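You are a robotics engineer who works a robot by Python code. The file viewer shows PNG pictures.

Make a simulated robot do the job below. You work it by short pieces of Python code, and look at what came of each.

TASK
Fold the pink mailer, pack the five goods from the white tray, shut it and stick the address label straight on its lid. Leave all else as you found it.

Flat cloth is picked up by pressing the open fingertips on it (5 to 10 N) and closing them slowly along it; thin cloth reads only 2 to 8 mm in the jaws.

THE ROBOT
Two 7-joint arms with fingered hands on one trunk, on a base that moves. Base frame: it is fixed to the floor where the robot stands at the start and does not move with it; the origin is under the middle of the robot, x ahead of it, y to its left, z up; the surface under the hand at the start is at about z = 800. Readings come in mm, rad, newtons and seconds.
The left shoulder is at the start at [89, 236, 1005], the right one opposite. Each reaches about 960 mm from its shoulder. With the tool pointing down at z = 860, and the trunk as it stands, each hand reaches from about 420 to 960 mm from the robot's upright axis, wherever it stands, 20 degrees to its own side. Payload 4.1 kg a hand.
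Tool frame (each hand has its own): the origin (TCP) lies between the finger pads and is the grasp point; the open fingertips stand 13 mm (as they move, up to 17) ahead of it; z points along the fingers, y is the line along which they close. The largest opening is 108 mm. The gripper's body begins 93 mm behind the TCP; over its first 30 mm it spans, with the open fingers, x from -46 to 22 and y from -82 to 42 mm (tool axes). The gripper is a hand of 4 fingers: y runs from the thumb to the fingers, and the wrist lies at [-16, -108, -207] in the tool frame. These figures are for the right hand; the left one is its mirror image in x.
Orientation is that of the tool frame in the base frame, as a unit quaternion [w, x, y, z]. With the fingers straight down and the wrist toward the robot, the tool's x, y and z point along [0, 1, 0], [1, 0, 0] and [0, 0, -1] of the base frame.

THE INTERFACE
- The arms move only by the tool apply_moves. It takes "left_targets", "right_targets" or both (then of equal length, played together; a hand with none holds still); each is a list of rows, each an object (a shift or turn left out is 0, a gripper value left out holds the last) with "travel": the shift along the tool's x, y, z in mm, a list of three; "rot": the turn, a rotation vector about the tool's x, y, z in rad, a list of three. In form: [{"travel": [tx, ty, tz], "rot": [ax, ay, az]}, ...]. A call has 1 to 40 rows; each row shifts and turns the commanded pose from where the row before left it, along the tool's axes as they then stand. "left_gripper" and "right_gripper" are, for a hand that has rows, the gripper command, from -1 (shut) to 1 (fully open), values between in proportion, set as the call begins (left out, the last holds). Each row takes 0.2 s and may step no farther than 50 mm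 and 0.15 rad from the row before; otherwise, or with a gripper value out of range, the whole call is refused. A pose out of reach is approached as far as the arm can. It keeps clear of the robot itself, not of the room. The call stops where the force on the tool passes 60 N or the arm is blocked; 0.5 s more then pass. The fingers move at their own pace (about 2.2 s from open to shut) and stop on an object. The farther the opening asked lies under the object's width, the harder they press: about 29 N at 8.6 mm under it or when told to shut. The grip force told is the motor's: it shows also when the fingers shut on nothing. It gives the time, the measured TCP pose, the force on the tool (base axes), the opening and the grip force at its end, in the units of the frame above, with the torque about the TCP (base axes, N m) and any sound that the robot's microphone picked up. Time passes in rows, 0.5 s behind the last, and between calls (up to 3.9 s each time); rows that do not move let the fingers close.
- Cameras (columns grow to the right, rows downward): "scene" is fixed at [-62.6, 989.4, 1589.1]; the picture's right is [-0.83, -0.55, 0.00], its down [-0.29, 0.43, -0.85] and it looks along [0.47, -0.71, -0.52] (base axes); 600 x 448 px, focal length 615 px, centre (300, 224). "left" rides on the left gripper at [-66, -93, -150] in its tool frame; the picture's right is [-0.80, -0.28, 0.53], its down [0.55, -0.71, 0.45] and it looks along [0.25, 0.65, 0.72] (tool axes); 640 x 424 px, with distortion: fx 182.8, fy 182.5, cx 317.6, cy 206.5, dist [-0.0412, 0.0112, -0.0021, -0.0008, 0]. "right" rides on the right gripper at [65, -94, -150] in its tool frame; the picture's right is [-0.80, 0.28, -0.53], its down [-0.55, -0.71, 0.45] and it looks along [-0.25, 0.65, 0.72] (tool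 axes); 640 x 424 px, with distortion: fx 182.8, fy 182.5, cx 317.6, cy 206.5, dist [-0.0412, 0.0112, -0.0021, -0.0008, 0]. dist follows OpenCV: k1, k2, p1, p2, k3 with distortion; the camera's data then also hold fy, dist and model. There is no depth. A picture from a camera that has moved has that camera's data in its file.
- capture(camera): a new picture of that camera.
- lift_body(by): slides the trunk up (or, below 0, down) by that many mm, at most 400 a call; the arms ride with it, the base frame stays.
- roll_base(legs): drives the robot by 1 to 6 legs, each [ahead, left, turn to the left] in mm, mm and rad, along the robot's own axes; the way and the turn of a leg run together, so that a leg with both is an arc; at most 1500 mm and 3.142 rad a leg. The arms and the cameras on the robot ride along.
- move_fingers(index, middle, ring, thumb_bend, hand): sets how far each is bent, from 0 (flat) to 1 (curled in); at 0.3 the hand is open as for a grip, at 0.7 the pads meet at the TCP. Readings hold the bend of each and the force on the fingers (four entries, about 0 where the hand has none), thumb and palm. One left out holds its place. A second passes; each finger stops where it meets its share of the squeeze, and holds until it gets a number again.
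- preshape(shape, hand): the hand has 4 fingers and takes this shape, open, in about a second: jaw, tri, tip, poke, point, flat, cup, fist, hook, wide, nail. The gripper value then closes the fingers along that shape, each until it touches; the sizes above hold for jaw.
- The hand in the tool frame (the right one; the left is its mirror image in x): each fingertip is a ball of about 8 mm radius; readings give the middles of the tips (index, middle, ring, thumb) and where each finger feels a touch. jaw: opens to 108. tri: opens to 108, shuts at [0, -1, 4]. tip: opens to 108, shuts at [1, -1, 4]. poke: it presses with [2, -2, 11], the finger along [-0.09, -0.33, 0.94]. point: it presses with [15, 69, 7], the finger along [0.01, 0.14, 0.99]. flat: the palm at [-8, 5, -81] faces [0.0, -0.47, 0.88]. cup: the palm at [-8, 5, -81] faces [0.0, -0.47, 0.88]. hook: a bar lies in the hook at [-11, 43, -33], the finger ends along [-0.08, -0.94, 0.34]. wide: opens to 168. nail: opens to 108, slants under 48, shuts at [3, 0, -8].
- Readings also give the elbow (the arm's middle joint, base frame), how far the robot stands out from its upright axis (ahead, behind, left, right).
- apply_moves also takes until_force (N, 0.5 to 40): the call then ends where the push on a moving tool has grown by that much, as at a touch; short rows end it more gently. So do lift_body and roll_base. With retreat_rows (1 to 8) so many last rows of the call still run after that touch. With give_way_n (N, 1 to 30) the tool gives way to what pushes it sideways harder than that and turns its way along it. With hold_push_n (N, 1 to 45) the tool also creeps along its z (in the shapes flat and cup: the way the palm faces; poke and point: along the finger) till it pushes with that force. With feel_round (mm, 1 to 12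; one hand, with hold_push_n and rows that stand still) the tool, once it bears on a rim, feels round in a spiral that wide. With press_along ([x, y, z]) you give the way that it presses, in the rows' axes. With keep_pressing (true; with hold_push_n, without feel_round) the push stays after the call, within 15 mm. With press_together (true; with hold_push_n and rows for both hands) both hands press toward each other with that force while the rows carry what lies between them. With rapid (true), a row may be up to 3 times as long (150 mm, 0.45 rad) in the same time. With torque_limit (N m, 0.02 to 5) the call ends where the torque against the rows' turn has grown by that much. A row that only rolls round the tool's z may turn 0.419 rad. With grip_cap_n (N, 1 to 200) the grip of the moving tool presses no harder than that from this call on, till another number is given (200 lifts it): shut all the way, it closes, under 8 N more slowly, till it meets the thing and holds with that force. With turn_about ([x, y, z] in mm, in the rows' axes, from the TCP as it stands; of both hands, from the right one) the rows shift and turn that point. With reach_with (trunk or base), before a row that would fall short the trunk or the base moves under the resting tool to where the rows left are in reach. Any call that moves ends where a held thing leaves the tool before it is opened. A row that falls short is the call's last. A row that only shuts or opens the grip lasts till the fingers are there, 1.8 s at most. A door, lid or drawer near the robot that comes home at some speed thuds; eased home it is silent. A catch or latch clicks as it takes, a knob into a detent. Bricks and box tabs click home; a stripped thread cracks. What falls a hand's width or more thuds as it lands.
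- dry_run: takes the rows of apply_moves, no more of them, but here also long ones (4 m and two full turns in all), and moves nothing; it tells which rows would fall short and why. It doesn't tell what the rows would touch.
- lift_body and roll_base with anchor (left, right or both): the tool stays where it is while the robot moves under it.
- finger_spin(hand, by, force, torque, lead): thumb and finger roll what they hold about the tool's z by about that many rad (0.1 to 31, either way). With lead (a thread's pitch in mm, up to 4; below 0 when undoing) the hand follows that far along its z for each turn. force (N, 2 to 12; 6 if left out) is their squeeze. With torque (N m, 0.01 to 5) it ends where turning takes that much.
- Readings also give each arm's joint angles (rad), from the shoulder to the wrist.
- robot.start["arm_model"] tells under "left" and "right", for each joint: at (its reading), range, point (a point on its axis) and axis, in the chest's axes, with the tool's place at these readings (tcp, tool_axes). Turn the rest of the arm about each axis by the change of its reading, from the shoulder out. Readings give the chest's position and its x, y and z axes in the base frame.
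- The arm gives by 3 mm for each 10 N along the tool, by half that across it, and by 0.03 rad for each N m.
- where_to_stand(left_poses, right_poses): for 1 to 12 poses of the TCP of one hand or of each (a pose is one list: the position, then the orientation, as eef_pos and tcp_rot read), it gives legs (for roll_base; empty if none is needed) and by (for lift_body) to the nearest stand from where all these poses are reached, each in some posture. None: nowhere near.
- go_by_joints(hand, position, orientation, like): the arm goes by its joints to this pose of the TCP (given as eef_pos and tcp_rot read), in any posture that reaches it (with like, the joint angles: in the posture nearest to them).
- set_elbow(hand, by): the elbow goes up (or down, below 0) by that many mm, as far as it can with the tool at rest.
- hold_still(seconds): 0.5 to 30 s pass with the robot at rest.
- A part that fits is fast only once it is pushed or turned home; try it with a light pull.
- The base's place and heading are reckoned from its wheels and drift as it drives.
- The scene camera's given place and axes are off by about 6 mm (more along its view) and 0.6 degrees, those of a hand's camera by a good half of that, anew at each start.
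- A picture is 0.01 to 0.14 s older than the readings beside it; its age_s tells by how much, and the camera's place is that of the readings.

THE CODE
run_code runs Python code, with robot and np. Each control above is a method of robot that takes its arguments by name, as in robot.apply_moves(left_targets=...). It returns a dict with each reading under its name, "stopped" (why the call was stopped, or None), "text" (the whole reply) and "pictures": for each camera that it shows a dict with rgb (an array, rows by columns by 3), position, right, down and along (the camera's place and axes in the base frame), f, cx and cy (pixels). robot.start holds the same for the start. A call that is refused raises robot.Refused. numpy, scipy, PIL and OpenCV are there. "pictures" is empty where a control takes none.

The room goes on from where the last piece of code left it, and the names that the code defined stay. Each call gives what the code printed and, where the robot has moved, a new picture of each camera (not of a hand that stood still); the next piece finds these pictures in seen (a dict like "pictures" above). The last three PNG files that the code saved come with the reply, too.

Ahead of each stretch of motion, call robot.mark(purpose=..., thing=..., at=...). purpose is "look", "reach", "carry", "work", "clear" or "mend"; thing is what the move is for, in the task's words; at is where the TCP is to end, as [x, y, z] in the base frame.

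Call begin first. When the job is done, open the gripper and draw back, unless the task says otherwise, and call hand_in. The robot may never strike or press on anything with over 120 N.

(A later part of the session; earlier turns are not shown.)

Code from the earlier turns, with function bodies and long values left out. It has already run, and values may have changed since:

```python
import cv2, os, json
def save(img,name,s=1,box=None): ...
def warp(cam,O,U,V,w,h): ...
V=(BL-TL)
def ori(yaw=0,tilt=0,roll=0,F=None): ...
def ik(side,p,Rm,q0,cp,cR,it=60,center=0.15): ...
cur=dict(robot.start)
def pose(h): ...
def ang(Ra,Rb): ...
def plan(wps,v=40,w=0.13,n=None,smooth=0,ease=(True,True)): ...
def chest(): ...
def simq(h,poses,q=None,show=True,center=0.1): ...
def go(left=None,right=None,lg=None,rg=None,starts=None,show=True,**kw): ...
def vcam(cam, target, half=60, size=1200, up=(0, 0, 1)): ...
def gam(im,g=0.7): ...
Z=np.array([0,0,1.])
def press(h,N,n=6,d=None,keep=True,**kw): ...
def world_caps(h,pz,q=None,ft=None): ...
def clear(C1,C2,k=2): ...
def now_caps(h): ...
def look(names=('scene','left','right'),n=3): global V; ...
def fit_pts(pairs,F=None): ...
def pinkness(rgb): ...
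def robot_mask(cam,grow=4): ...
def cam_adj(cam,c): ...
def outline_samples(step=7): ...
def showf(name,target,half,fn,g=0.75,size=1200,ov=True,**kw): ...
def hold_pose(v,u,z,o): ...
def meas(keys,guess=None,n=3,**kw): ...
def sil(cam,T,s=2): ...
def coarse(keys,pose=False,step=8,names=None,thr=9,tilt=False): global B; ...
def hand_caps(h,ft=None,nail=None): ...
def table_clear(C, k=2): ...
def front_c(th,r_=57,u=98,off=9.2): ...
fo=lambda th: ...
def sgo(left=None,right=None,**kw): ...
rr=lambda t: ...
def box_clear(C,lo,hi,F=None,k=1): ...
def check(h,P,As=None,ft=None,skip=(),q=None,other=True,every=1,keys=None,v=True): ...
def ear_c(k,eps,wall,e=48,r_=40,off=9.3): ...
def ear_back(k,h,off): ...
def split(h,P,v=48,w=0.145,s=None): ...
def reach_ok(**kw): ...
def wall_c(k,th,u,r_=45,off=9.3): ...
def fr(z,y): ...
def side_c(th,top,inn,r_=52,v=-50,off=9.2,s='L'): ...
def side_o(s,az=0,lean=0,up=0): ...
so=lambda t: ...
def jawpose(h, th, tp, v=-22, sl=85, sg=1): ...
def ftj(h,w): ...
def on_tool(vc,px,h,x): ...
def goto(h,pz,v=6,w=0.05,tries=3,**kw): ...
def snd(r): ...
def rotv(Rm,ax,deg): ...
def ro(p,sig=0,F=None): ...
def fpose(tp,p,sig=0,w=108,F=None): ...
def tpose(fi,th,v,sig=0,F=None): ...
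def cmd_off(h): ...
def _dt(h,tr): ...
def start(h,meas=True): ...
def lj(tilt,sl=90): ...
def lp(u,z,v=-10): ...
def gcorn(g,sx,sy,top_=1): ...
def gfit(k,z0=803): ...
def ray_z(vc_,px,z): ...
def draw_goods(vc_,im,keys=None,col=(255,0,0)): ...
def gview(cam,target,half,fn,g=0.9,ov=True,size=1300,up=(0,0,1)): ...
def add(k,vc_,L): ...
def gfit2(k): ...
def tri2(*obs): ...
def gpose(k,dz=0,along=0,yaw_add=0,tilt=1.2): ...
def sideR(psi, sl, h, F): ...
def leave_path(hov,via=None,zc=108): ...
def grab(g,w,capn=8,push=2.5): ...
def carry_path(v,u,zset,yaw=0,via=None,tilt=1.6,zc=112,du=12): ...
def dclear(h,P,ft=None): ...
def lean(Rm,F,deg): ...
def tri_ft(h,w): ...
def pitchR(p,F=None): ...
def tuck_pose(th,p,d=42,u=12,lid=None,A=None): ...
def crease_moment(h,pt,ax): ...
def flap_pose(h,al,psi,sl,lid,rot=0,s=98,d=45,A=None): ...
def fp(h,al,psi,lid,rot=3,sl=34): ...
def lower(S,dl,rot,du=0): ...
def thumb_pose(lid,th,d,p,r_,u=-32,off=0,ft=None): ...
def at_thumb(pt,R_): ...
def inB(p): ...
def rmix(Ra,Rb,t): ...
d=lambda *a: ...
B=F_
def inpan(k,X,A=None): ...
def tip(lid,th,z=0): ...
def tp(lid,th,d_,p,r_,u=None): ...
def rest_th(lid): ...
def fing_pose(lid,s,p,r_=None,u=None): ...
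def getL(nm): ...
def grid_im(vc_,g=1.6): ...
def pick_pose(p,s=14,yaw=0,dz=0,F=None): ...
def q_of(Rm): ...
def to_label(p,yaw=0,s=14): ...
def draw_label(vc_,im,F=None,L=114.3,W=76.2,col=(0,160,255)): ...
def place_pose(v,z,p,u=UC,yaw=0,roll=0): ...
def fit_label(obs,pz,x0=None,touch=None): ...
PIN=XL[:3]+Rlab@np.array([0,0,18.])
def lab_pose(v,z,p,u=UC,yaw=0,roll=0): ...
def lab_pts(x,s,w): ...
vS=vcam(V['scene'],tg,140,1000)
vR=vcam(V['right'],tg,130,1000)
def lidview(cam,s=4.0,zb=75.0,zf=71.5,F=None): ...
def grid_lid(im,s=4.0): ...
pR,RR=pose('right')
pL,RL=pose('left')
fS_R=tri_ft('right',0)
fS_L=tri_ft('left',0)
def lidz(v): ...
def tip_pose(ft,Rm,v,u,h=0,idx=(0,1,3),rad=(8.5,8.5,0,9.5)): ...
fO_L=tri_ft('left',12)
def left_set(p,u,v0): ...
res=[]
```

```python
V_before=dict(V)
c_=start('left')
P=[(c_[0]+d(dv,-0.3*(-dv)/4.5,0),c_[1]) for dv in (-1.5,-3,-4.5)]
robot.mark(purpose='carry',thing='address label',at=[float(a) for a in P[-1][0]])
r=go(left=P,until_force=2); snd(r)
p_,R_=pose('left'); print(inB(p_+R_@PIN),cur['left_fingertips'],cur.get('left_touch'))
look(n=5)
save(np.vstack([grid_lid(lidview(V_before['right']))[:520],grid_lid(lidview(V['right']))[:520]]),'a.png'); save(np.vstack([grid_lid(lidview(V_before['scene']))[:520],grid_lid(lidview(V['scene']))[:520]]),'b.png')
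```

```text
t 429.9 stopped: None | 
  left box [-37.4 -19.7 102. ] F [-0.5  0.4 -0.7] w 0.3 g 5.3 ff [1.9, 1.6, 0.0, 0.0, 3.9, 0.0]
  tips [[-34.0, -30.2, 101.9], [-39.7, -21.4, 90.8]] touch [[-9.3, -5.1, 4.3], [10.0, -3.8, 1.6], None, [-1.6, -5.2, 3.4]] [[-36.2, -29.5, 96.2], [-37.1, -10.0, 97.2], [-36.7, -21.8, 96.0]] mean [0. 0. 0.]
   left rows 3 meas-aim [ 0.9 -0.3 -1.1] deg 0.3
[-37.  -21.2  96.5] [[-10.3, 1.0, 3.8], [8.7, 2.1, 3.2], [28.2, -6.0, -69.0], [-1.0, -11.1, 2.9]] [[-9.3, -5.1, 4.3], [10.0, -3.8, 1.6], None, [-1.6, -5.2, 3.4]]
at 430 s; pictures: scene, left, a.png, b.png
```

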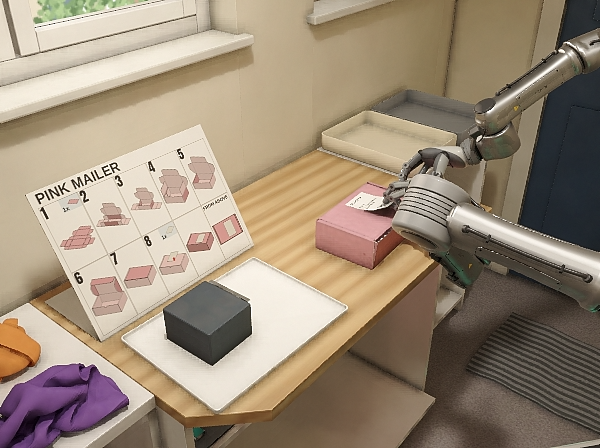

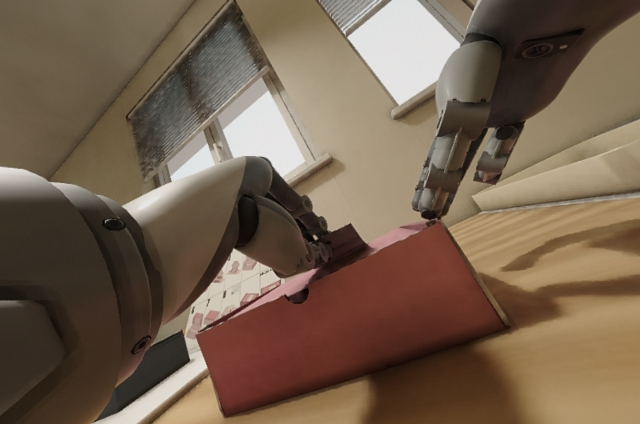

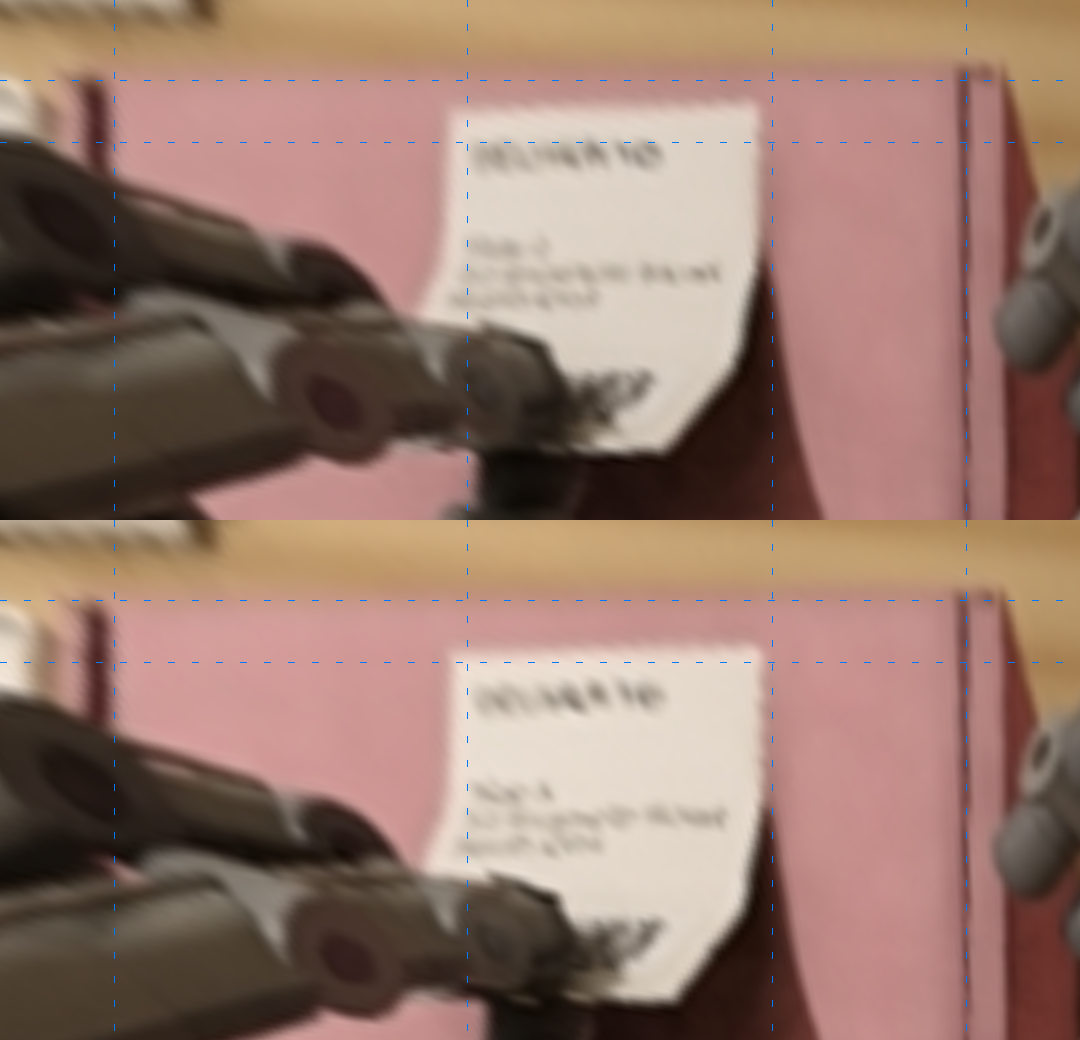

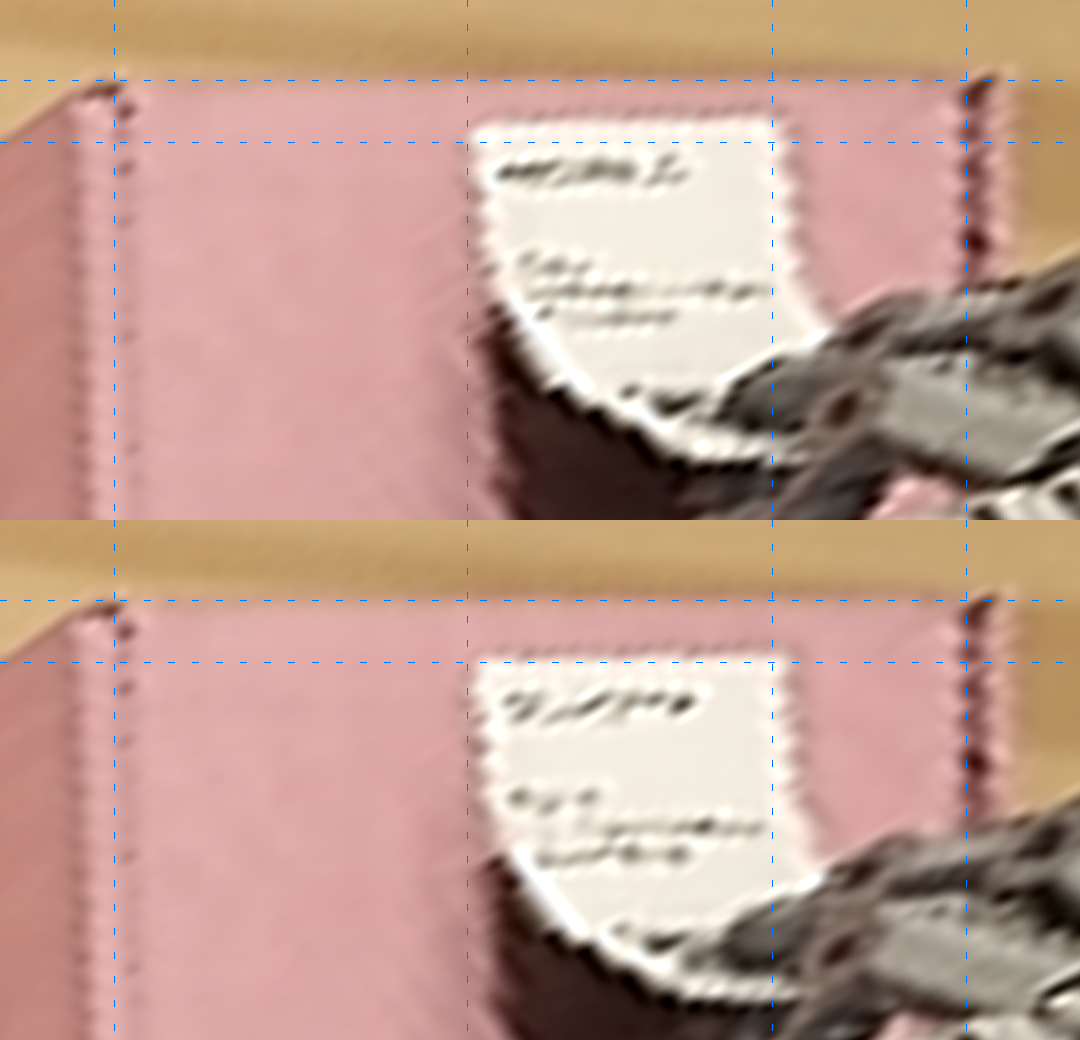

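```python
pR,RR=pose('right'); pL,RL=pose('left')
Rt=ori(-4,90-98,0)
tk,ii=tip_pose(fS_R,Rt,46,-19.5,0); print(ii,inB(tk[0]),[inB(tk[0]+Rt@t).tolist() for t in fS_R],np.degrees(ang(Rt,RR)))
hv=(tk[0]+Z*7,Rt)
PR=plan([(pR,RR),(pR+d(2,-2,22),rmix(RR,Rt,.05)),(B.P(25,-75,122),rmix(RR,Rt,.65)),(tk[0]+d(0,-4,22),Rt),hv],v=24,w=.125,smooth=14); print(len(PR))
ft=np.array([tri_ft('right',max(0,34-8*i)) for i in range(len(PR)+1)])
check('right',PR+[tk],ft=ft)
print(reach_ok(right=PR+[tk]))
# left backstop and stroke clearance
fB=tri_ft('left',10); Rb=RL
bs=(B.P(-89.5,-27,60)-Rb@fB[:2].mean(0),Rb); print('backstop',[inB(bs[0]+Rb@t).tolist() for t in fB])
qL,_=check('left',plan([(pL,RL),(pL+d(-62,-3,5),RL),(bs[0]+d(-6,0,6),Rb),bs],v=25),ft=fB)
CB=world_caps('left',bs,qL,fB)
check('right',[tip_pose(fS_R,Rt,v,-19.5)[0] for v in (46,10,-20,-48)],ft=fS_R,other=CB)
```

```text
[0, 1] [ 39.7 -19.   88.7] [[46.7, -10.1, 83.6], [45.3, -28.9, 83.6], [43.1, -46.5, 158.7], [31.3, -17.9, 86.4]] 53.41323114019567
11
0 e0 m0.37 [ 1.9 -2.4  0.3 -0.5] [(10, 'th3', 'outR'), (10, 'th3', 'topR'), (12, 'th3', 'eFR')] [(78, 'mid3', 'table')] [(78, 'th3', 'idx3')]
1 e0 m0.25 [ 1.8 -2.1  0.2 -0.8] [(23, 'mid3', 'outR'), (23, 'mid3', 'topR'), (23, 'th3', 'outR')] [(92, 'mid3', 'table')] [(74, 'th3', 'idx3')]
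2 e54 m0.03 [ 1.8 -2.6  0.1 -0.1] [(21, 'mid3', 'outR'), (21, 'mid3', 'topR'), (24, 'mid3', 'inR')] [(96, 'mid3', 'table')] [(63, 'th3', 'idx3')]
3 e132 m0.03 [ 1.7 -2.8 -0.   0.2] [(23, 'mid3', 'inR'), (23, 'mid3', 'outR'), (23, 'mid3', 'topR')] [(99, 'mid3', 'table')] [(55, 'th3', 'idx3')]
4 e193 m0.03 [ 1.7 -2.8 -0.1  0.3] [(27, 'mid3', 'inR'), (27, 'mid3', 'topR'), (28, 'mid3', 'lid')] [(102, 'mid3', 'table')] [(51, 'th3', 'idx3')]
5 e247 m0.03 [ 1.6 -2.8 -0.3  0.3] [(31, 'mid3', 'lid'), (34, 'mid3', 'inR'), (34, 'mid3', 'topR')] [(105, 'mid3', 'table')] [(50, 'th3', 'idx3')]
6 e291 m0.03 [ 1.5 -2.8 -0.4  0.4] [(31, 'mid3', 'lid'), (35, 'th3', 'lid'), (36, 'idx3', 'lid')] [(105, 'mid3', 'table')] [(48, 'th3', 'idx3')]
7 e329 m0.03 [ 1.4 -2.8 -0.5  0.4] [(28, 'mid3', 'lid'), (30, 'idx3', 'lid'), (31, 'th3', 'lid')] [(102, 'mid3', 'table')] [(45, 'th2', 'idx2')]
8 e365 m0.03 [ 1.3 -2.8 -0.6  0.4] [(23, 'mid3', 'lid'), (24, 'idx3', 'lid'), (26, 'th3', 'lid')] [(98, 'mid3', 'table')] [(46, 'th2', 'idx2')]
9 e378 m0.03 [ 1.2 -2.8 -0.7  0.5] [(14, 'idx3', 'lid'), (14, 'mid3', 'lid'), (16, 'th3', 'lid')] [(88, 'mid3', 'table')] [(47, 'th2', 'mid3')]
10 e380 m0.03 [ 1.2 -2.8 -0.7  0.5] [(8, 'idx3', 'lid'), (8, 'mid3', 'lid'), (10, 'th3', 'lid')] [(83, 'idx3', 'table')] [(46, 'th2', 'mid3')]
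11 e380 m0.03 [ 1.2 -2.8 -0.7  0.5] [(1, 'idx3', 'lid'), (1, 'mid3', 'lid'), (3, 'th3', 'lid')] [(76, 'idx3', 'table')] [(44, 'th2', 'mid3')]
True
backstop [[-90.0, -36.4, 60.6], [-89.0, -17.6, 59.4], [-161.1, 4.8, 74.8], [-101.2, -27.8, 37.9]]
0 e0 m0.25 [ 2.  -0.3 -1.8  2.3] [(9, 'th2', 'front'), (9, 'th3', 'lid'), (11, 'th3', 'front')] [(63, 'wrist2', 'table')] [(81, 'idx3', 'th3')]
1 e0 m0.24 [ 2.  -0.3 -1.8  2.1] [(9, 'th3', 'front'), (11, 'th2', 'front'), (11, 'th3', 'lid')] [(78, 'wrist2', 'table')] [(78, 'idx3', 'th3')]
2 e0 m0.22 [ 2.1 -0.4 -1.8  2. ] [(12, 'th3', 'front'), (22, 'th3', 'lid'), (22, 'th3', 'tuck')] [(84, 'th3', 'table')] [(80, 'idx3', 'th3')]
3 e0 m0.25 [ 2.  -0.6 -1.8  1.8] [(14, 'th3', 'front'), (22, 'mid3', 'front'), (23, 'idx3', 'front')] [(72, 'th3', 'table')] [(79, 'idx3', 'th3')]
4 e0 m0.31 [ 2.  -0.7 -1.7  1.8] [(5, 'mid3', 'front'), (6, 'idx3', 'front'), (16, 'th3', 'front')] [(49, 'th3', 'table')] [(76, 'idx3', 'th3')]
5 e0 m0.37 [ 2.  -0.7 -1.6  1.7] [(5, 'mid3', 'front'), (6, 'idx3', 'front'), (12, 'mid2', 'front')] [(34, 'th3', 'table')] [(76, 'idx2', 'th3')]
6 e0 m0.44 [ 1.9 -0.8 -1.6  1.7] [(1, 'idx3', 'front'), (1, 'mid3', 'front'), (5, 'mid2', 'front')] [(29, 'th3', 'table')] [(74, 'idx2', 'th3')]
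0 e380 m0.03 [ 1.2 -2.8 -0.7  0.5] [(1, 'idx3', 'lid'), (1, 'mid3', 'lid'), (3, 'th3', 'lid')] [(76, 'idx3', 'table')] [(106, 'th3', 'mid3')]
1 e345 m0.03 [ 1.4 -2.8 -0.6  0.4] [(1, 'idx3', 'lid'), (1, 'mid3', 'lid'), (4, 'th3', 'lid')] [(75, 'idx3', 'table')] [(71, 'th3', 'mid3')]
2 e313 m0.03 [ 1.5 -2.8 -0.5  0.4] [(2, 'idx3', 'lid'), (2, 'mid3', 'lid'), (4, 'th3', 'lid')] [(74, 'idx3', 'table')] [(43, 'th3', 'mid3')]
3 e282 m0.03 [ 1.6 -2.8 -0.4  0.4] [(2, 'idx3', 'lid'), (2, 'mid3', 'lid'), (4, 'th3', 'lid')] [(73, 'idx3', 'table')] [(15, 'th3', 'mid2')]
at 430 s; pictures: scene
```

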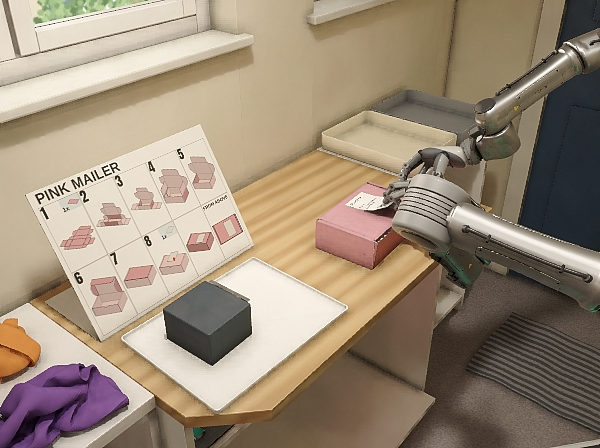

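```python
qR=np.array(cur['right_joint angles']); print(qR)
for seed in ([2.1,1.1,-2.2,1.9,-2.6,0.35,-0.26],[1.8,1.1,-1.5,1.5,-1.0,-0.8,-1.5],[1.8,1.1,-1.5,1.5,1.0,-1.0,1.5],[1.8,1.1,-1.5,1.5,-1.5,1.0,-1.5]):
    q,err,mg,pts=ik('right',tk[0],tk[1],np.array(seed),*chest(),it=100,center=0.1); print(np.round(q,2),round(err,1),round(mg,2),inB(pts[3]),inB(pts[5]))
CLn=now_caps('left')
for psi in (-15,0,15,30,45):
  for p in (80,90,100):
    for roll in (0,20,40):
        Rm=ori(psi,90-p,roll); pz,ii=tip_pose(fS_R,Rm,46,-19.5); pe=tip_pose(fS_R,Rm,-48,-19.5)[0]
        PP_=plan([(pR,RR),(pR+d(2,-2,22),rmix(RR,Rm,.05)),(pz[0]+d(-15,-55,34),rmix(RR,Rm,.65)),(pz[0]+d(0,-4,22),Rm),pz,pe],v=20,w=.08,smooth=10)
        o=simq('right',PP_,show=False); e=max(x[1] for x in o); m=min(x[2] for x in o); q6=min(abs(x[0][5]) for x in o)
        if e<1: print(psi,p,roll,'rot',round(np.degrees(ang(Rm,RR))),ii,'mg %.2f q6min %.2f'%(m,q6),np.round(o[-1][0],1),clear(world_caps('right',pz,None,fS_R),CLn,1),clear(world_caps('right',pe,o[-1][0],fS_R),CB,1))
```

```text
[ 2.138  1.114 -2.232  1.941 -2.621  0.347 -0.267]
[ 2.46  0.06 -2.54  1.25 -2.83 -0.67  0.46] 379.8 0.03 [-387.1  -46.4  456.8] [-113.8   71.6  300.8]
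[ 2.46  0.06 -2.54  1.25 -2.83 -0.67  0.46] 379.8 0.03 [-387.1  -46.4  456.8] [-113.8   71.6  300.8]
[ 1.73  0.63 -1.49  1.42  1.35 -1.31  1.32] 0.0 0.7 [-254.6 -298.1  306.6] [-39.7 -29.7 308.7]
[ 1.8   0.59 -1.56  0.98 -1.59  1.23 -2.24] 0.0 0.76 [-257.3 -279.5  326. ] [-39.7 -29.6 308.7]
-15 80 0 rot 51 [3] mg 0.39 q6min 0.32 [ 2.   0.7 -1.7  1.6 -1.9  1.3 -1.4] [(29, 'flange', 'idx1')] [(26, 'th2', 'mid2')]
-15 80 20 rot 32 [1, 3] mg 0.41 q6min 0.33 [ 1.9  0.8 -1.7  1.8 -2.1  1.1 -1.1] [(14, 'flange', 'idx1')] [(19, 'th2', 'mid2')]
-15 80 40 rot 14 [1] mg 0.42 q6min 0.33 [ 1.7  0.9 -1.5  1.9 -2.4  1.  -0.8] [(11, 'flange', 'idx1')] [(11, 'th1', 'idx1')]
-15 90 0 rot 50 [0, 1, 3] mg 0.35 q6min 0.29 [ 1.9  0.7 -1.7  1.5 -1.7  1.3 -1.6] [(42, 'th1', 'mid2')] [(19, 'th3', 'mid2')]
-15 90 20 rot 30 [1] mg 0.38 q6min 0.30 [ 1.9  0.8 -1.6  1.7 -1.9  1.  -1.4] [(31, 'flange', 'idx1')] [(18, 'th3', 'mid2')]
-15 90 40 rot 11 [1] mg 0.41 q6min 0.31 [ 1.7  1.  -1.5  1.8 -2.1  0.8 -1.1] [(28, 'th1', 'idx2')] [(17, 'th3', 'mid2')]
-15 100 0 rot 51 [0, 1] mg 0.29 q6min 0.25 [ 1.9  0.7 -1.7  1.4 -1.6  1.3 -1.8] [(46, 'th2', 'mid3')] [(16, 'th3', 'mid2')]
-15 100 20 rot 32 [1] mg 0.24 q6min 0.18 [ 1.8  0.9 -1.6  1.5 -1.6  1.  -1.6] [(44, 'th1', 'idx2')] [(19, 'th3', 'mid2')]
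-15 100 40 rot 16 [1] mg 0.19 q6min 0.06 [ 1.7  1.  -1.6  1.7 -1.7  0.7 -1.5] [(39, 'th1', 'idx2')] [(19, 'th3', 'mid2')]
0 80 0 rot 53 [3] mg 0.38 q6min 0.30 [ 1.9  0.8 -1.7  1.6 -2.   1.1 -1.7] [(30, 'flange', 'idx1')] [(26, 'th2', 'mid2')]
0 80 20 rot 34 [1, 3] mg 0.41 q6min 0.30 [ 1.8  0.9 -1.6  1.8 -2.1  0.9 -1.4] [(29, 'flange', 'idx1')] [(20, 'th2', 'mid2')]
0 80 40 rot 17 [1] mg 0.42 q6min 0.30 [ 1.6  1.  -1.4  1.9 -2.2  0.7 -1.2] [(26, 'th1', 'idx2')] [(13, 'th2', 'idx2')]
0 90 0 rot 53 [0, 1, 3] mg 0.32 q6min 0.25 [ 1.9  0.8 -1.6  1.5 -1.8  1.2 -1.9] [(41, 'th1', 'idx2')] [(19, 'th3', 'mid2')]
0 90 20 rot 35 [1] mg 0.27 q6min 0.19 [ 1.8  0.9 -1.6  1.6 -1.7  0.9 -1.7] [(35, 'th1', 'idx2')] [(15, 'th3', 'mid2')]
0 90 40 rot 21 [1] mg 0.09 q6min 0.01 [ 2.3  0.8 -2.4  1.7 -2.2  0.1 -0.7] [(37, 'th1', 'idx2')] [(16, 'th3', 'mid2')]
0 100 0 rot 55 [0, 1] mg 0.20 q6min 0.16 [ 1.9  0.7 -1.6  1.4 -1.6  1.2 -2. ] [(45, 'th2', 'mid3')] [(15, 'th3', 'mid2')]
0 100 40 rot 28 [1] mg 0.07 q6min 0.03 [ 2.3  0.7 -2.5  1.6 -2.6 -0.2 -0.2] [(46, 'th2', 'idx3')] [(16, 'th3', 'mid2')]
15 80 0 rot 58 [3] mg 0.39 q6min 0.27 [ 1.9  0.9 -1.6  1.7 -1.9  0.9 -1.9] [(31, 'cam', 'mid1')] [(26, 'th2', 'mid2')]
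15 80 20 rot 41 [1, 3] mg 0.29 q6min 0.14 [ 1.8  1.  -1.6  1.7 -1.9  0.7 -1.9] [(37, 'th1', 'idx2')] [(20, 'th2', 'idx2')]
15 80 40 rot 29 [1] mg 0.16 q6min 0.00 [ 2.1  0.9 -2.1  1.7 -2.1  0.1 -1.2] [(37, 'th1', 'idx2')] [(13, 'th3', 'mid2')]
15 90 0 rot 60 [0, 1, 3] mg 0.28 q6min 0.19 [ 1.8  0.8 -1.6  1.5 -1.7  1.  -2.2] [(41, 'th1', 'idx2')] [(20, 'th3', 'mid2')]
15 90 40 rot 34 [1] mg 0.12 q6min 0.05 [ 2.2  0.8 -2.4  1.6 -2.5 -0.2 -0.6] [(44, 'th2', 'idx3')] [(14, 'th3', 'mid2')]
15 100 40 rot 42 [1] mg 0.10 q6min 0.01 [ 2.2  0.7 -2.4  1.5 -2.6 -0.5 -0.4] [(48, 'th3', 'mid3')] [(16, 'th3', 'mid2')]
30 80 0 rot 66 [3] mg 0.27 q6min 0.19 [ 1.8  0.9 -1.6  1.6 -1.8  0.8 -2.3] [(28, 'cam', 'palm')] [(27, 'th2', 'idx2')]
30 80 20 rot 52 [1, 3] mg 0.09 q6min 0.02 [ 2.3  0.7 -2.4  1.7 -2.5 -0.1 -0.9] [(44, 'th1', 'idx2')] [(21, 'th3', 'mid2')]
30 80 40 rot 43 [1] mg 0.18 q6min 0.05 [ 2.1  0.8 -2.3  1.6 -2.4 -0.3 -0.9] [(43, 'th2', 'idx3')] [(13, 'th3', 'mid2')]
30 90 20 rot 56 [1] mg 0.03 q6min 0.01 [ 2.4  0.6 -2.5  1.6 -2.7 -0.3 -0.5] [(43, 'th2', 'idx3')] [(12, 'th3', 'mid2')]
30 90 40 rot 49 [1] mg 0.14 q6min 0.03 [ 2.2  0.7 -2.4  1.5 -2.6 -0.5 -0.6] [(47, 'th3', 'mid3')] [(14, 'th3', 'mid2')]
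30 100 40 rot 56 [1] mg 0.12 q6min 0.01 [ 2.2  0.6 -2.4  1.3 -2.7 -0.8 -0.5] [(48, 'th3', 'mid3')] [(16, 'th3', 'mid2')]
45 80 0 rot 76 [3] mg 0.03 q6min 0.00 [ 2.4  0.6 -2.5  1.6 -2.6 -0.1 -1. ] [(38, 'cam', 'idx1')] [(27, 'th2', 'idx2')]
45 80 20 rot 64 [1, 3] mg 0.13 q6min 0.00 [ 2.3  0.7 -2.4  1.5 -2.6 -0.4 -1. ] [(51, 'th2', 'idx3')] [(21, 'th3', 'mid2')]
45 80 40 rot 57 [1] mg 0.19 q6min 0.06 [ 2.1  0.8 -2.3  1.4 -2.5 -0.6 -0.9] [(48, 'th3', 'idx3')] [(14, 'th3', 'mid2')]
45 90 20 rot 69 [1] mg 0.07 q6min 0.03 [ 2.3  0.6 -2.5  1.4 -2.7 -0.6 -0.8] [(46, 'th2', 'idx3')] [(14, 'th3', 'mid2')]
45 90 40 rot 64 [1] mg 0.15 q6min 0.02 [ 2.1  0.7 -2.4  1.3 -2.6 -0.9 -0.7] [(49, 'th3', 'idx3')] [(16, 'th3', 'idx2')]
at 430 s; pictures: none, as the robot has not moved
```

```python
Rt=ori(-8,90-91,0)
tk,ii=tip_pose(fS_R,Rt,44,-20,0); print(ii,[inB(tk[0]+Rt@t).tolist() for t in fS_R])
hv=(tk[0]+Z*4,Rt)
c_=start('right'); print('cmd-meas',np.round((c_[0]-pR)@B.R,1))
PR=plan([c_,(pR+d(3,-1,22),rmix(RR,Rt,.15)),(B.P(25,-75,122),rmix(RR,Rt,.7)),(tk[0]+d(0,-4,22),Rt),hv],v=22,w=.11,smooth=14); print(len(PR))
ft=np.array([tri_ft('right',max(0,34-8*i)) for i in range(len(PR)+1)])
check('right',PR+[tk],ft=ft,every=2)
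robot.mark(purpose='reach',thing='address label',at=[float(a) for a in tk[0]])
r=sgo(right=PR,rg=0,grip_cap_n=10); snd(r); print(np.round(cur['right_joint angles'],2))
p_,R_=pose('right'); print([inB(p_+R_@np.array(t)).tolist() for t in cur['right_fingertips']])
look(n=3)
save(np.vstack([grid_lid(lidview(V['right'])),grid_lid(lidview(V['scene']))]),'a.png')
```

```text
[0, 1, 3] [[50.2, -11.6, 83.6], [47.6, -30.2, 83.6], [35.0, -46.3, 158.0], [34.2, -18.2, 84.6]]
cmd-meas [ 0.3  1.2 -5.7]
11
0 e0 m0.37 [ 1.9 -2.4  0.3 -0.5] [(4, 'th3', 'outR'), (4, 'th3', 'topR'), (6, 'th3', 'eFR')] [(73, 'mid3', 'table')] [(78, 'th3', 'idx3')]
2 e0 m0.30 [ 1.7 -1.7  0.3 -1.3] [(22, 'mid3', 'outR'), (22, 'mid3', 'topR'), (25, 'th3', 'inR')] [(95, 'mid3', 'table')] [(67, 'th3', 'idx3')]
4 e0 m0.58 [ 1.5 -1.5  0.6 -1.7] [(26, 'mid3', 'inR'), (26, 'mid3', 'topR'), (28, 'mid3', 'lid')] [(102, 'mid3', 'table')] [(52, 'th3', 'idx3')]
6 e0 m0.73 [ 1.3 -1.5  0.9 -1.9] [(32, 'mid3', 'lid'), (34, 'th3', 'lid'), (36, 'idx3', 'lid')] [(106, 'mid3', 'table')] [(48, 'th2', 'idx2')]
8 e0 m0.79 [ 1.1 -1.6  1.1 -2. ] [(22, 'idx3', 'lid'), (22, 'mid3', 'lid'), (22, 'th3', 'lid')] [(96, 'mid3', 'table')] [(45, 'th2', 'idx2')]
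10 e0 m0.84 [ 1.1 -1.6  1.1 -2. ] [(5, 'idx3', 'lid'), (5, 'mid3', 'lid'), (5, 'th3', 'lid')] [(80, 'idx3', 'table')] [(42, 'th1', 'idx2')]
11 e0 m0.86 [ 1.1 -1.6  1.1 -2. ] [(1, 'idx3', 'lid'), (1, 'mid3', 'lid'), (1, 'th3', 'lid')] [(76, 'idx3', 'table')] [(41, 'th1', 'idx2')]
t 433.6 stopped: None | 
  right box [ 42.4 -18.6  92.2] F [-0.3  0.2 -0.1] w 0.0 g 10.1 ff [0.0, 0.0, 0.1, 0.0, 0.0, 0.0]
  tips [[47.2, -9.0, 87.3], [38.3, -16.4, 89.4]] touch None [] mean [0. 0. 0.]
   right rows 11 meas-aim [0.3 1.2 0.3] deg 0.21
[ 1.94  0.62 -1.79  1.14 -1.57  1.09 -2.  ]
[[47.2, -9.0, 87.3], [43.2, -29.1, 89.6], [34.4, -44.7, 162.5], [38.3, -16.4, 89.4]]
at 434 s; pictures: scene, right, a.png
```

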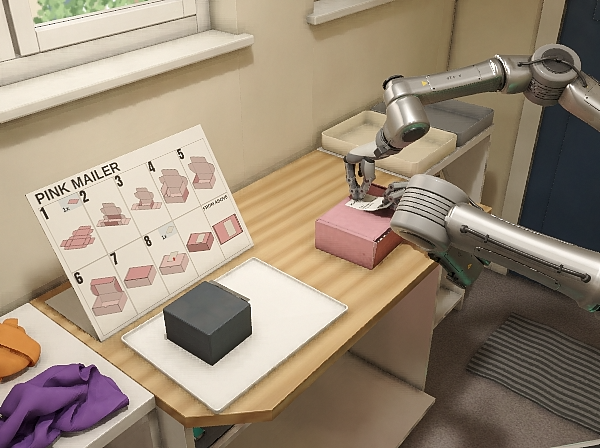

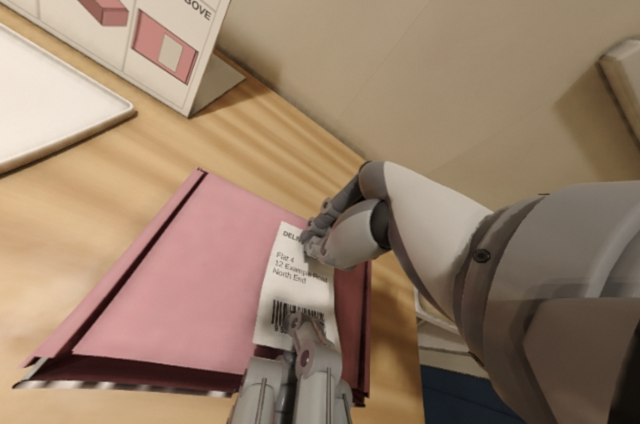

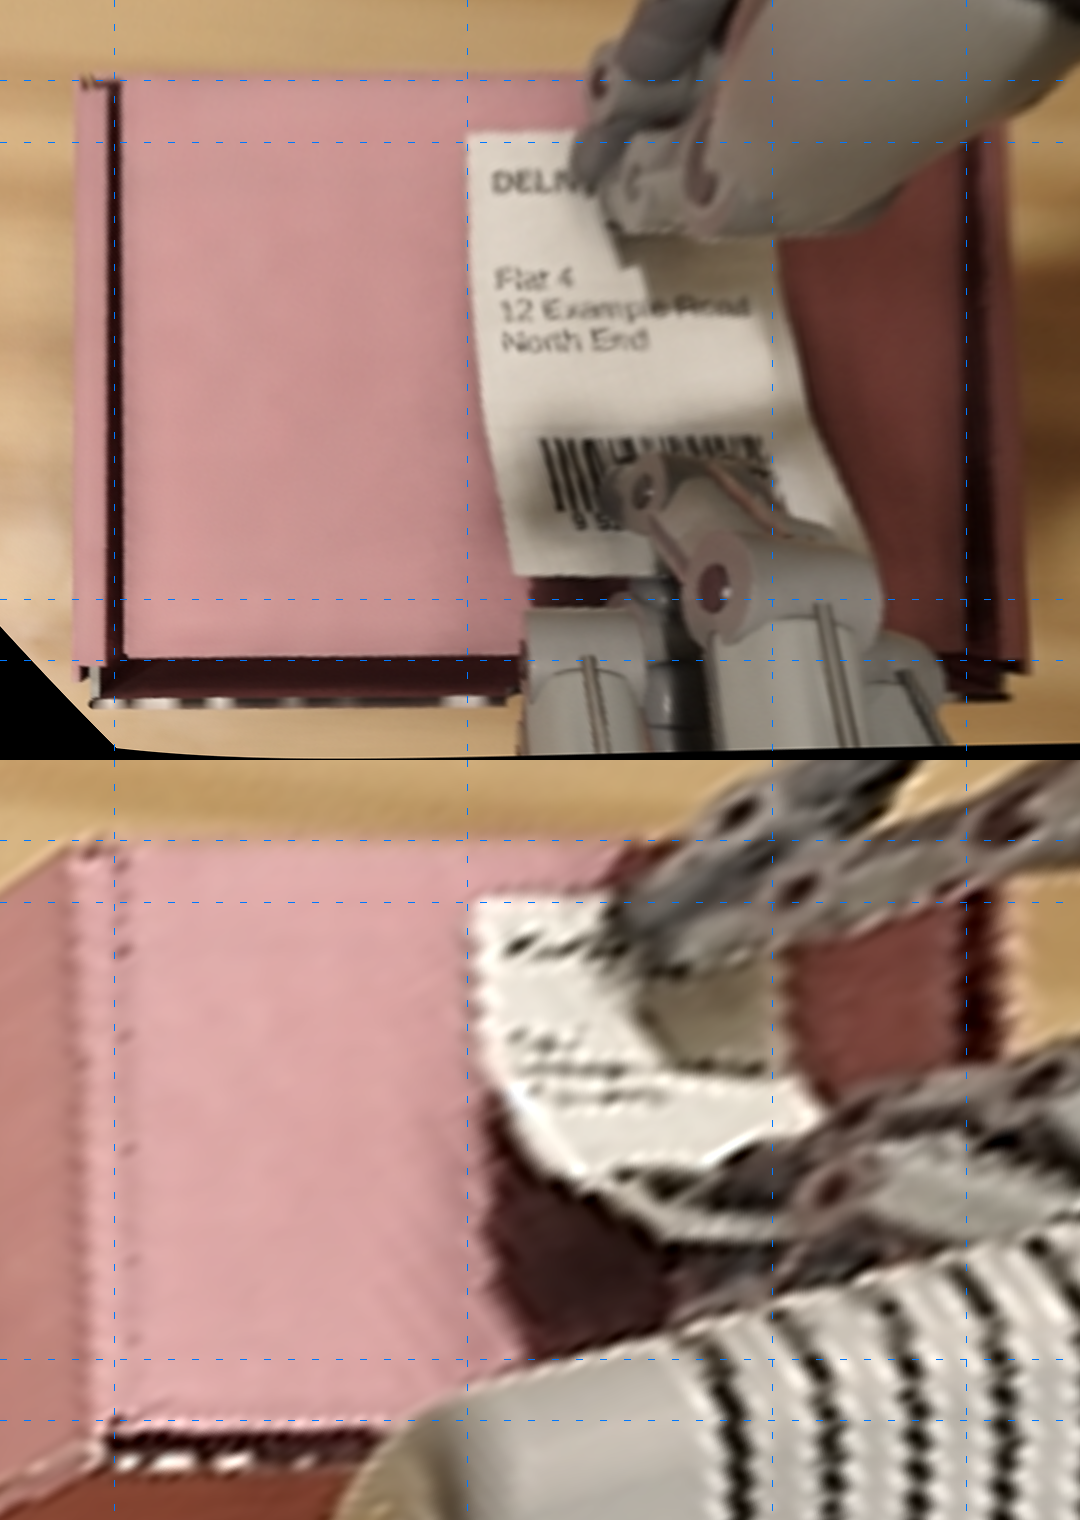

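```python
robot.mark(purpose='work',thing='address label (press it on)',at=[float(a) for a in tk[0]])
r=press('right',8,n=8); snd(r)
p_,R_=pose('right'); print([inB(p_+R_@np.array(t)).tolist() for t in cur['right_fingertips']]); print('left F',np.round(np.array(r['left_contact_force'])@B.R,1))
look(n=3)
save(grid_lid(lidview(V['right'])),'a.png')
vL=vcam(V['left'],B.P(0,-15,78),110,900); save(gam(vL['rgb'],0.8),'b.png')
```

```text
t 436.3 stopped: None | 
  right box [ 43.1 -17.9  88.9] F [ 0.3 -0.6  8.6] w 0.0 g 10.1 ff [13.8, 0.0, 0.1, 0.0, 0.0, 0.0]
  tips [[49.6, -7.5, 85.2], [40.0, -16.1, 87.4]] touch [[7.1, 4.0, 9.3], None, None, None] [[47.9, -11.3, 79.6]] mean [ 0.88 -0.79  7.26]
   right rows 8 meas-aim [ 0.7  0.7 -3.3] deg 0.27
[[49.6, -7.5, 85.2], [43.9, -28.4, 86.3], [36.2, -44.9, 159.8], [40.0, -16.1, 87.4]]
left F [ 0.1  0.1 -0.4]
at 436 s; pictures: scene, right, a.png, b.png
```

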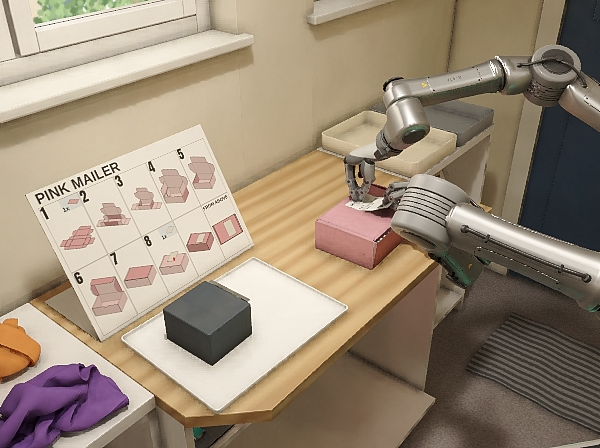

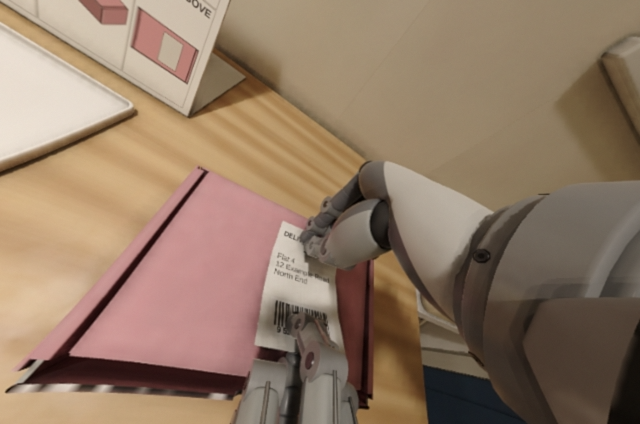

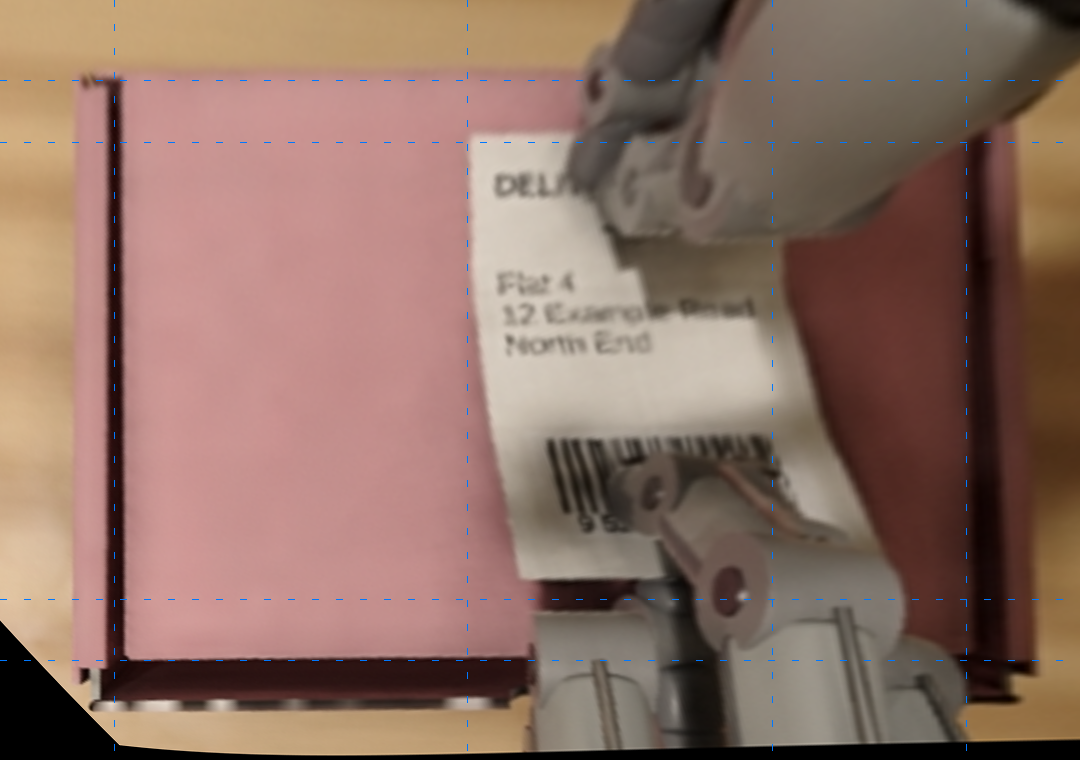

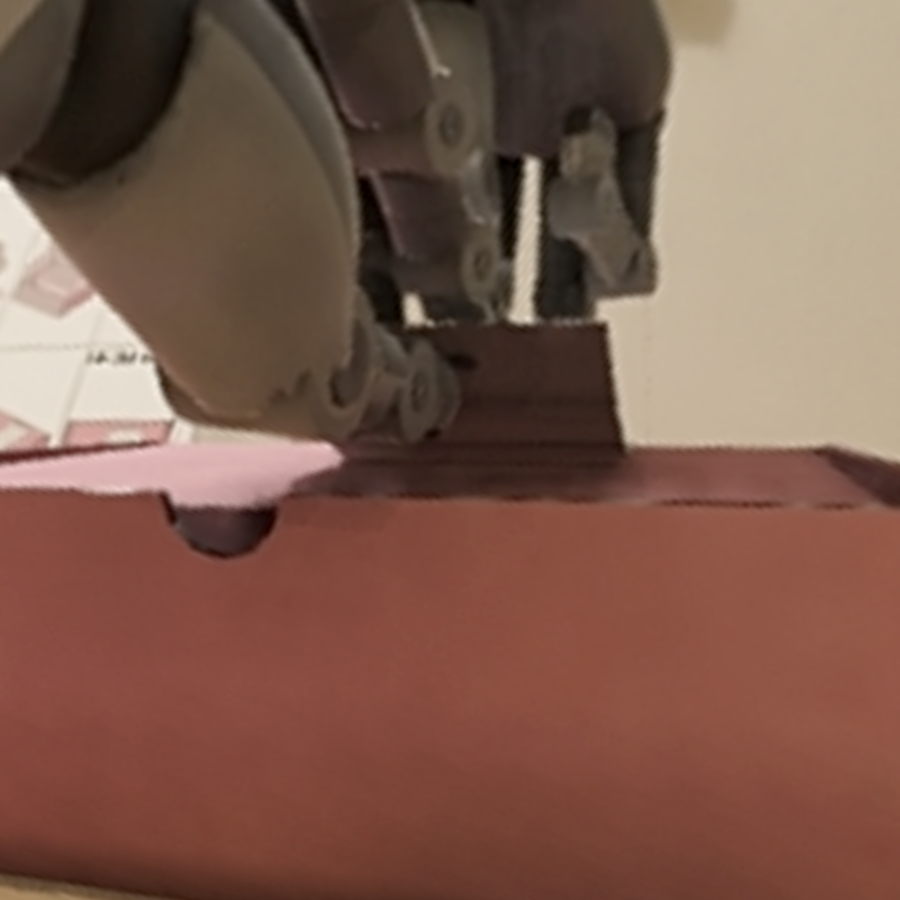

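```python
c_=start('left'); RL=c_[1]; pL=c_[0]
fB=tri_ft('left',14)
bs=(B.P(-90.3,-28,61)-RL@fB[:2].mean(0),RL)
P0=[(pL+d(0,0,2),RL),(pL+d(-1,0,5.5),RL),(pL+d(-5,0,7),RL)]
PLb=P0+plan([P0[-1],(pL+d(-66,-4,7),RL),(bs[0]+d(-7,0,7),RL),bs],v=20,smooth=10)
check('left',PLb,ft=fB)
robot.mark(purpose='reach',thing="pink mailer's front wall (to steady it)",at=[float(a) for a in bs[0]])
r=sgo(left=PLb,lg=14); snd(r); print('right F',np.round(np.array(r['right_contact_force'])@B.R,1), r.get('right_still pressing with'))
p_,R_=pose('left'); print([inB(p_+R_@np.array(t)).tolist() for t in cur['left_fingertips']])
look(n=3)
save(grid_lid(lidview(V['right'])),'a.png')
vS=vcam(V['scene'],B.P(-10,-15,70),150,900); save(gam(vS['rgb'],1.0),'b.png')
```

```text
0 e0 m0.27 [ 2.  -0.2 -1.7  2.3] [(9, 'th3', 'lid'), (11, 'th2', 'front'), (11, 'th2', 'lid')] [(56, 'wrist2', 'table')] [(32, 'idx1', 'flange')]
1 e0 m0.29 [ 1.9 -0.3 -1.7  2.1] [(12, 'th3', 'lid'), (14, 'th2', 'front'), (14, 'th2', 'lid')] [(55, 'wrist2', 'table')] [(30, 'idx1', 'flange')]
2 e0 m0.32 [ 1.9 -0.4 -1.7  2. ] [(14, 'th2', 'front'), (14, 'th3', 'lid'), (16, 'th2', 'lid')] [(58, 'wrist2', 'table')] [(31, 'idx1', 'flange')]
3 e0 m0.33 [ 2.  -0.4 -1.7  1.9] [(12, 'th2', 'front'), (14, 'th3', 'front'), (14, 'th3', 'lid')] [(63, 'wrist2', 'table')] [(36, 'idx1', 'flange')]
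4 e0 m0.33 [ 2.  -0.5 -1.7  1.8] [(12, 'th3', 'front'), (14, 'th2', 'front'), (15, 'th3', 'lid')] [(76, 'fore', 'table')] [(46, 'idx1', 'flange')]
5 e0 m0.32 [ 2.  -0.6 -1.7  1.7] [(11, 'th3', 'front'), (21, 'th3', 'lid'), (21, 'th3', 'tuck')] [(78, 'fore', 'table')] [(59, 'idx2', 'flange')]
6 e0 m0.33 [ 2.  -0.6 -1.7  1.6] [(19, 'th3', 'front'), (31, 'th3', 'lid'), (31, 'th3', 'tuck')] [(80, 'th3', 'table')] [(75, 'idx2', 'flange')]
7 e0 m0.38 [ 2.  -0.7 -1.6  1.6] [(17, 'mid3', 'front'), (18, 'th3', 'front'), (19, 'idx3', 'front')] [(62, 'th3', 'table')] [(91, 'idx2', 'flange')]
8 e0 m0.44 [ 2.  -0.8 -1.6  1.6] [(6, 'mid3', 'front'), (7, 'idx3', 'front'), (19, 'mid3', 'lid')] [(43, 'th3', 'table')] [(105, 'idx1', 'flange')]
9 e0 m0.50 [ 2.  -0.8 -1.5  1.5] [(4, 'idx3', 'front'), (4, 'mid3', 'front'), (11, 'mid2', 'front')] [(31, 'th3', 'table')] [(112, 'idx1', 'flange')]
10 e0 m0.55 [ 1.9 -0.9 -1.5  1.5] [(1, 'mid3', 'front'), (2, 'idx3', 'front'), (7, 'idx2', 'front')] [(26, 'th3', 'table')] [(111, 'mid2', 'th2')]
t 439.2 stopped: None | 
  left box [-104.2  -28.4   60.3] F [-4.8  0.9 22.9] w 18.3 g 0.0 ff [9.5, 11.7, 0.1, 0.1, 0.0, 0.0]
  tips [[-90.9, -37.8, 79.2], [-108.4, -29.0, 44.4]] touch [[-10.4, 17.1, 6.8], [10.9, 17.9, 6.9], None, None] [[-91.3, -38.5, 73.7], [-90.0, -17.2, 73.0]] mean [0. 0. 0.]
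   left rows 11 meas-aim [-3.9 -0.  10.1] deg 1.38
right F [ 0.8 -0.2  9.3] 8
[[-90.9, -37.8, 79.2], [-89.2, -19.3, 77.7], [-161.2, 2.5, 77.0], [-108.4, -29.0, 44.4]]
at 439 s; pictures: scene, left, a.png, b.png
```

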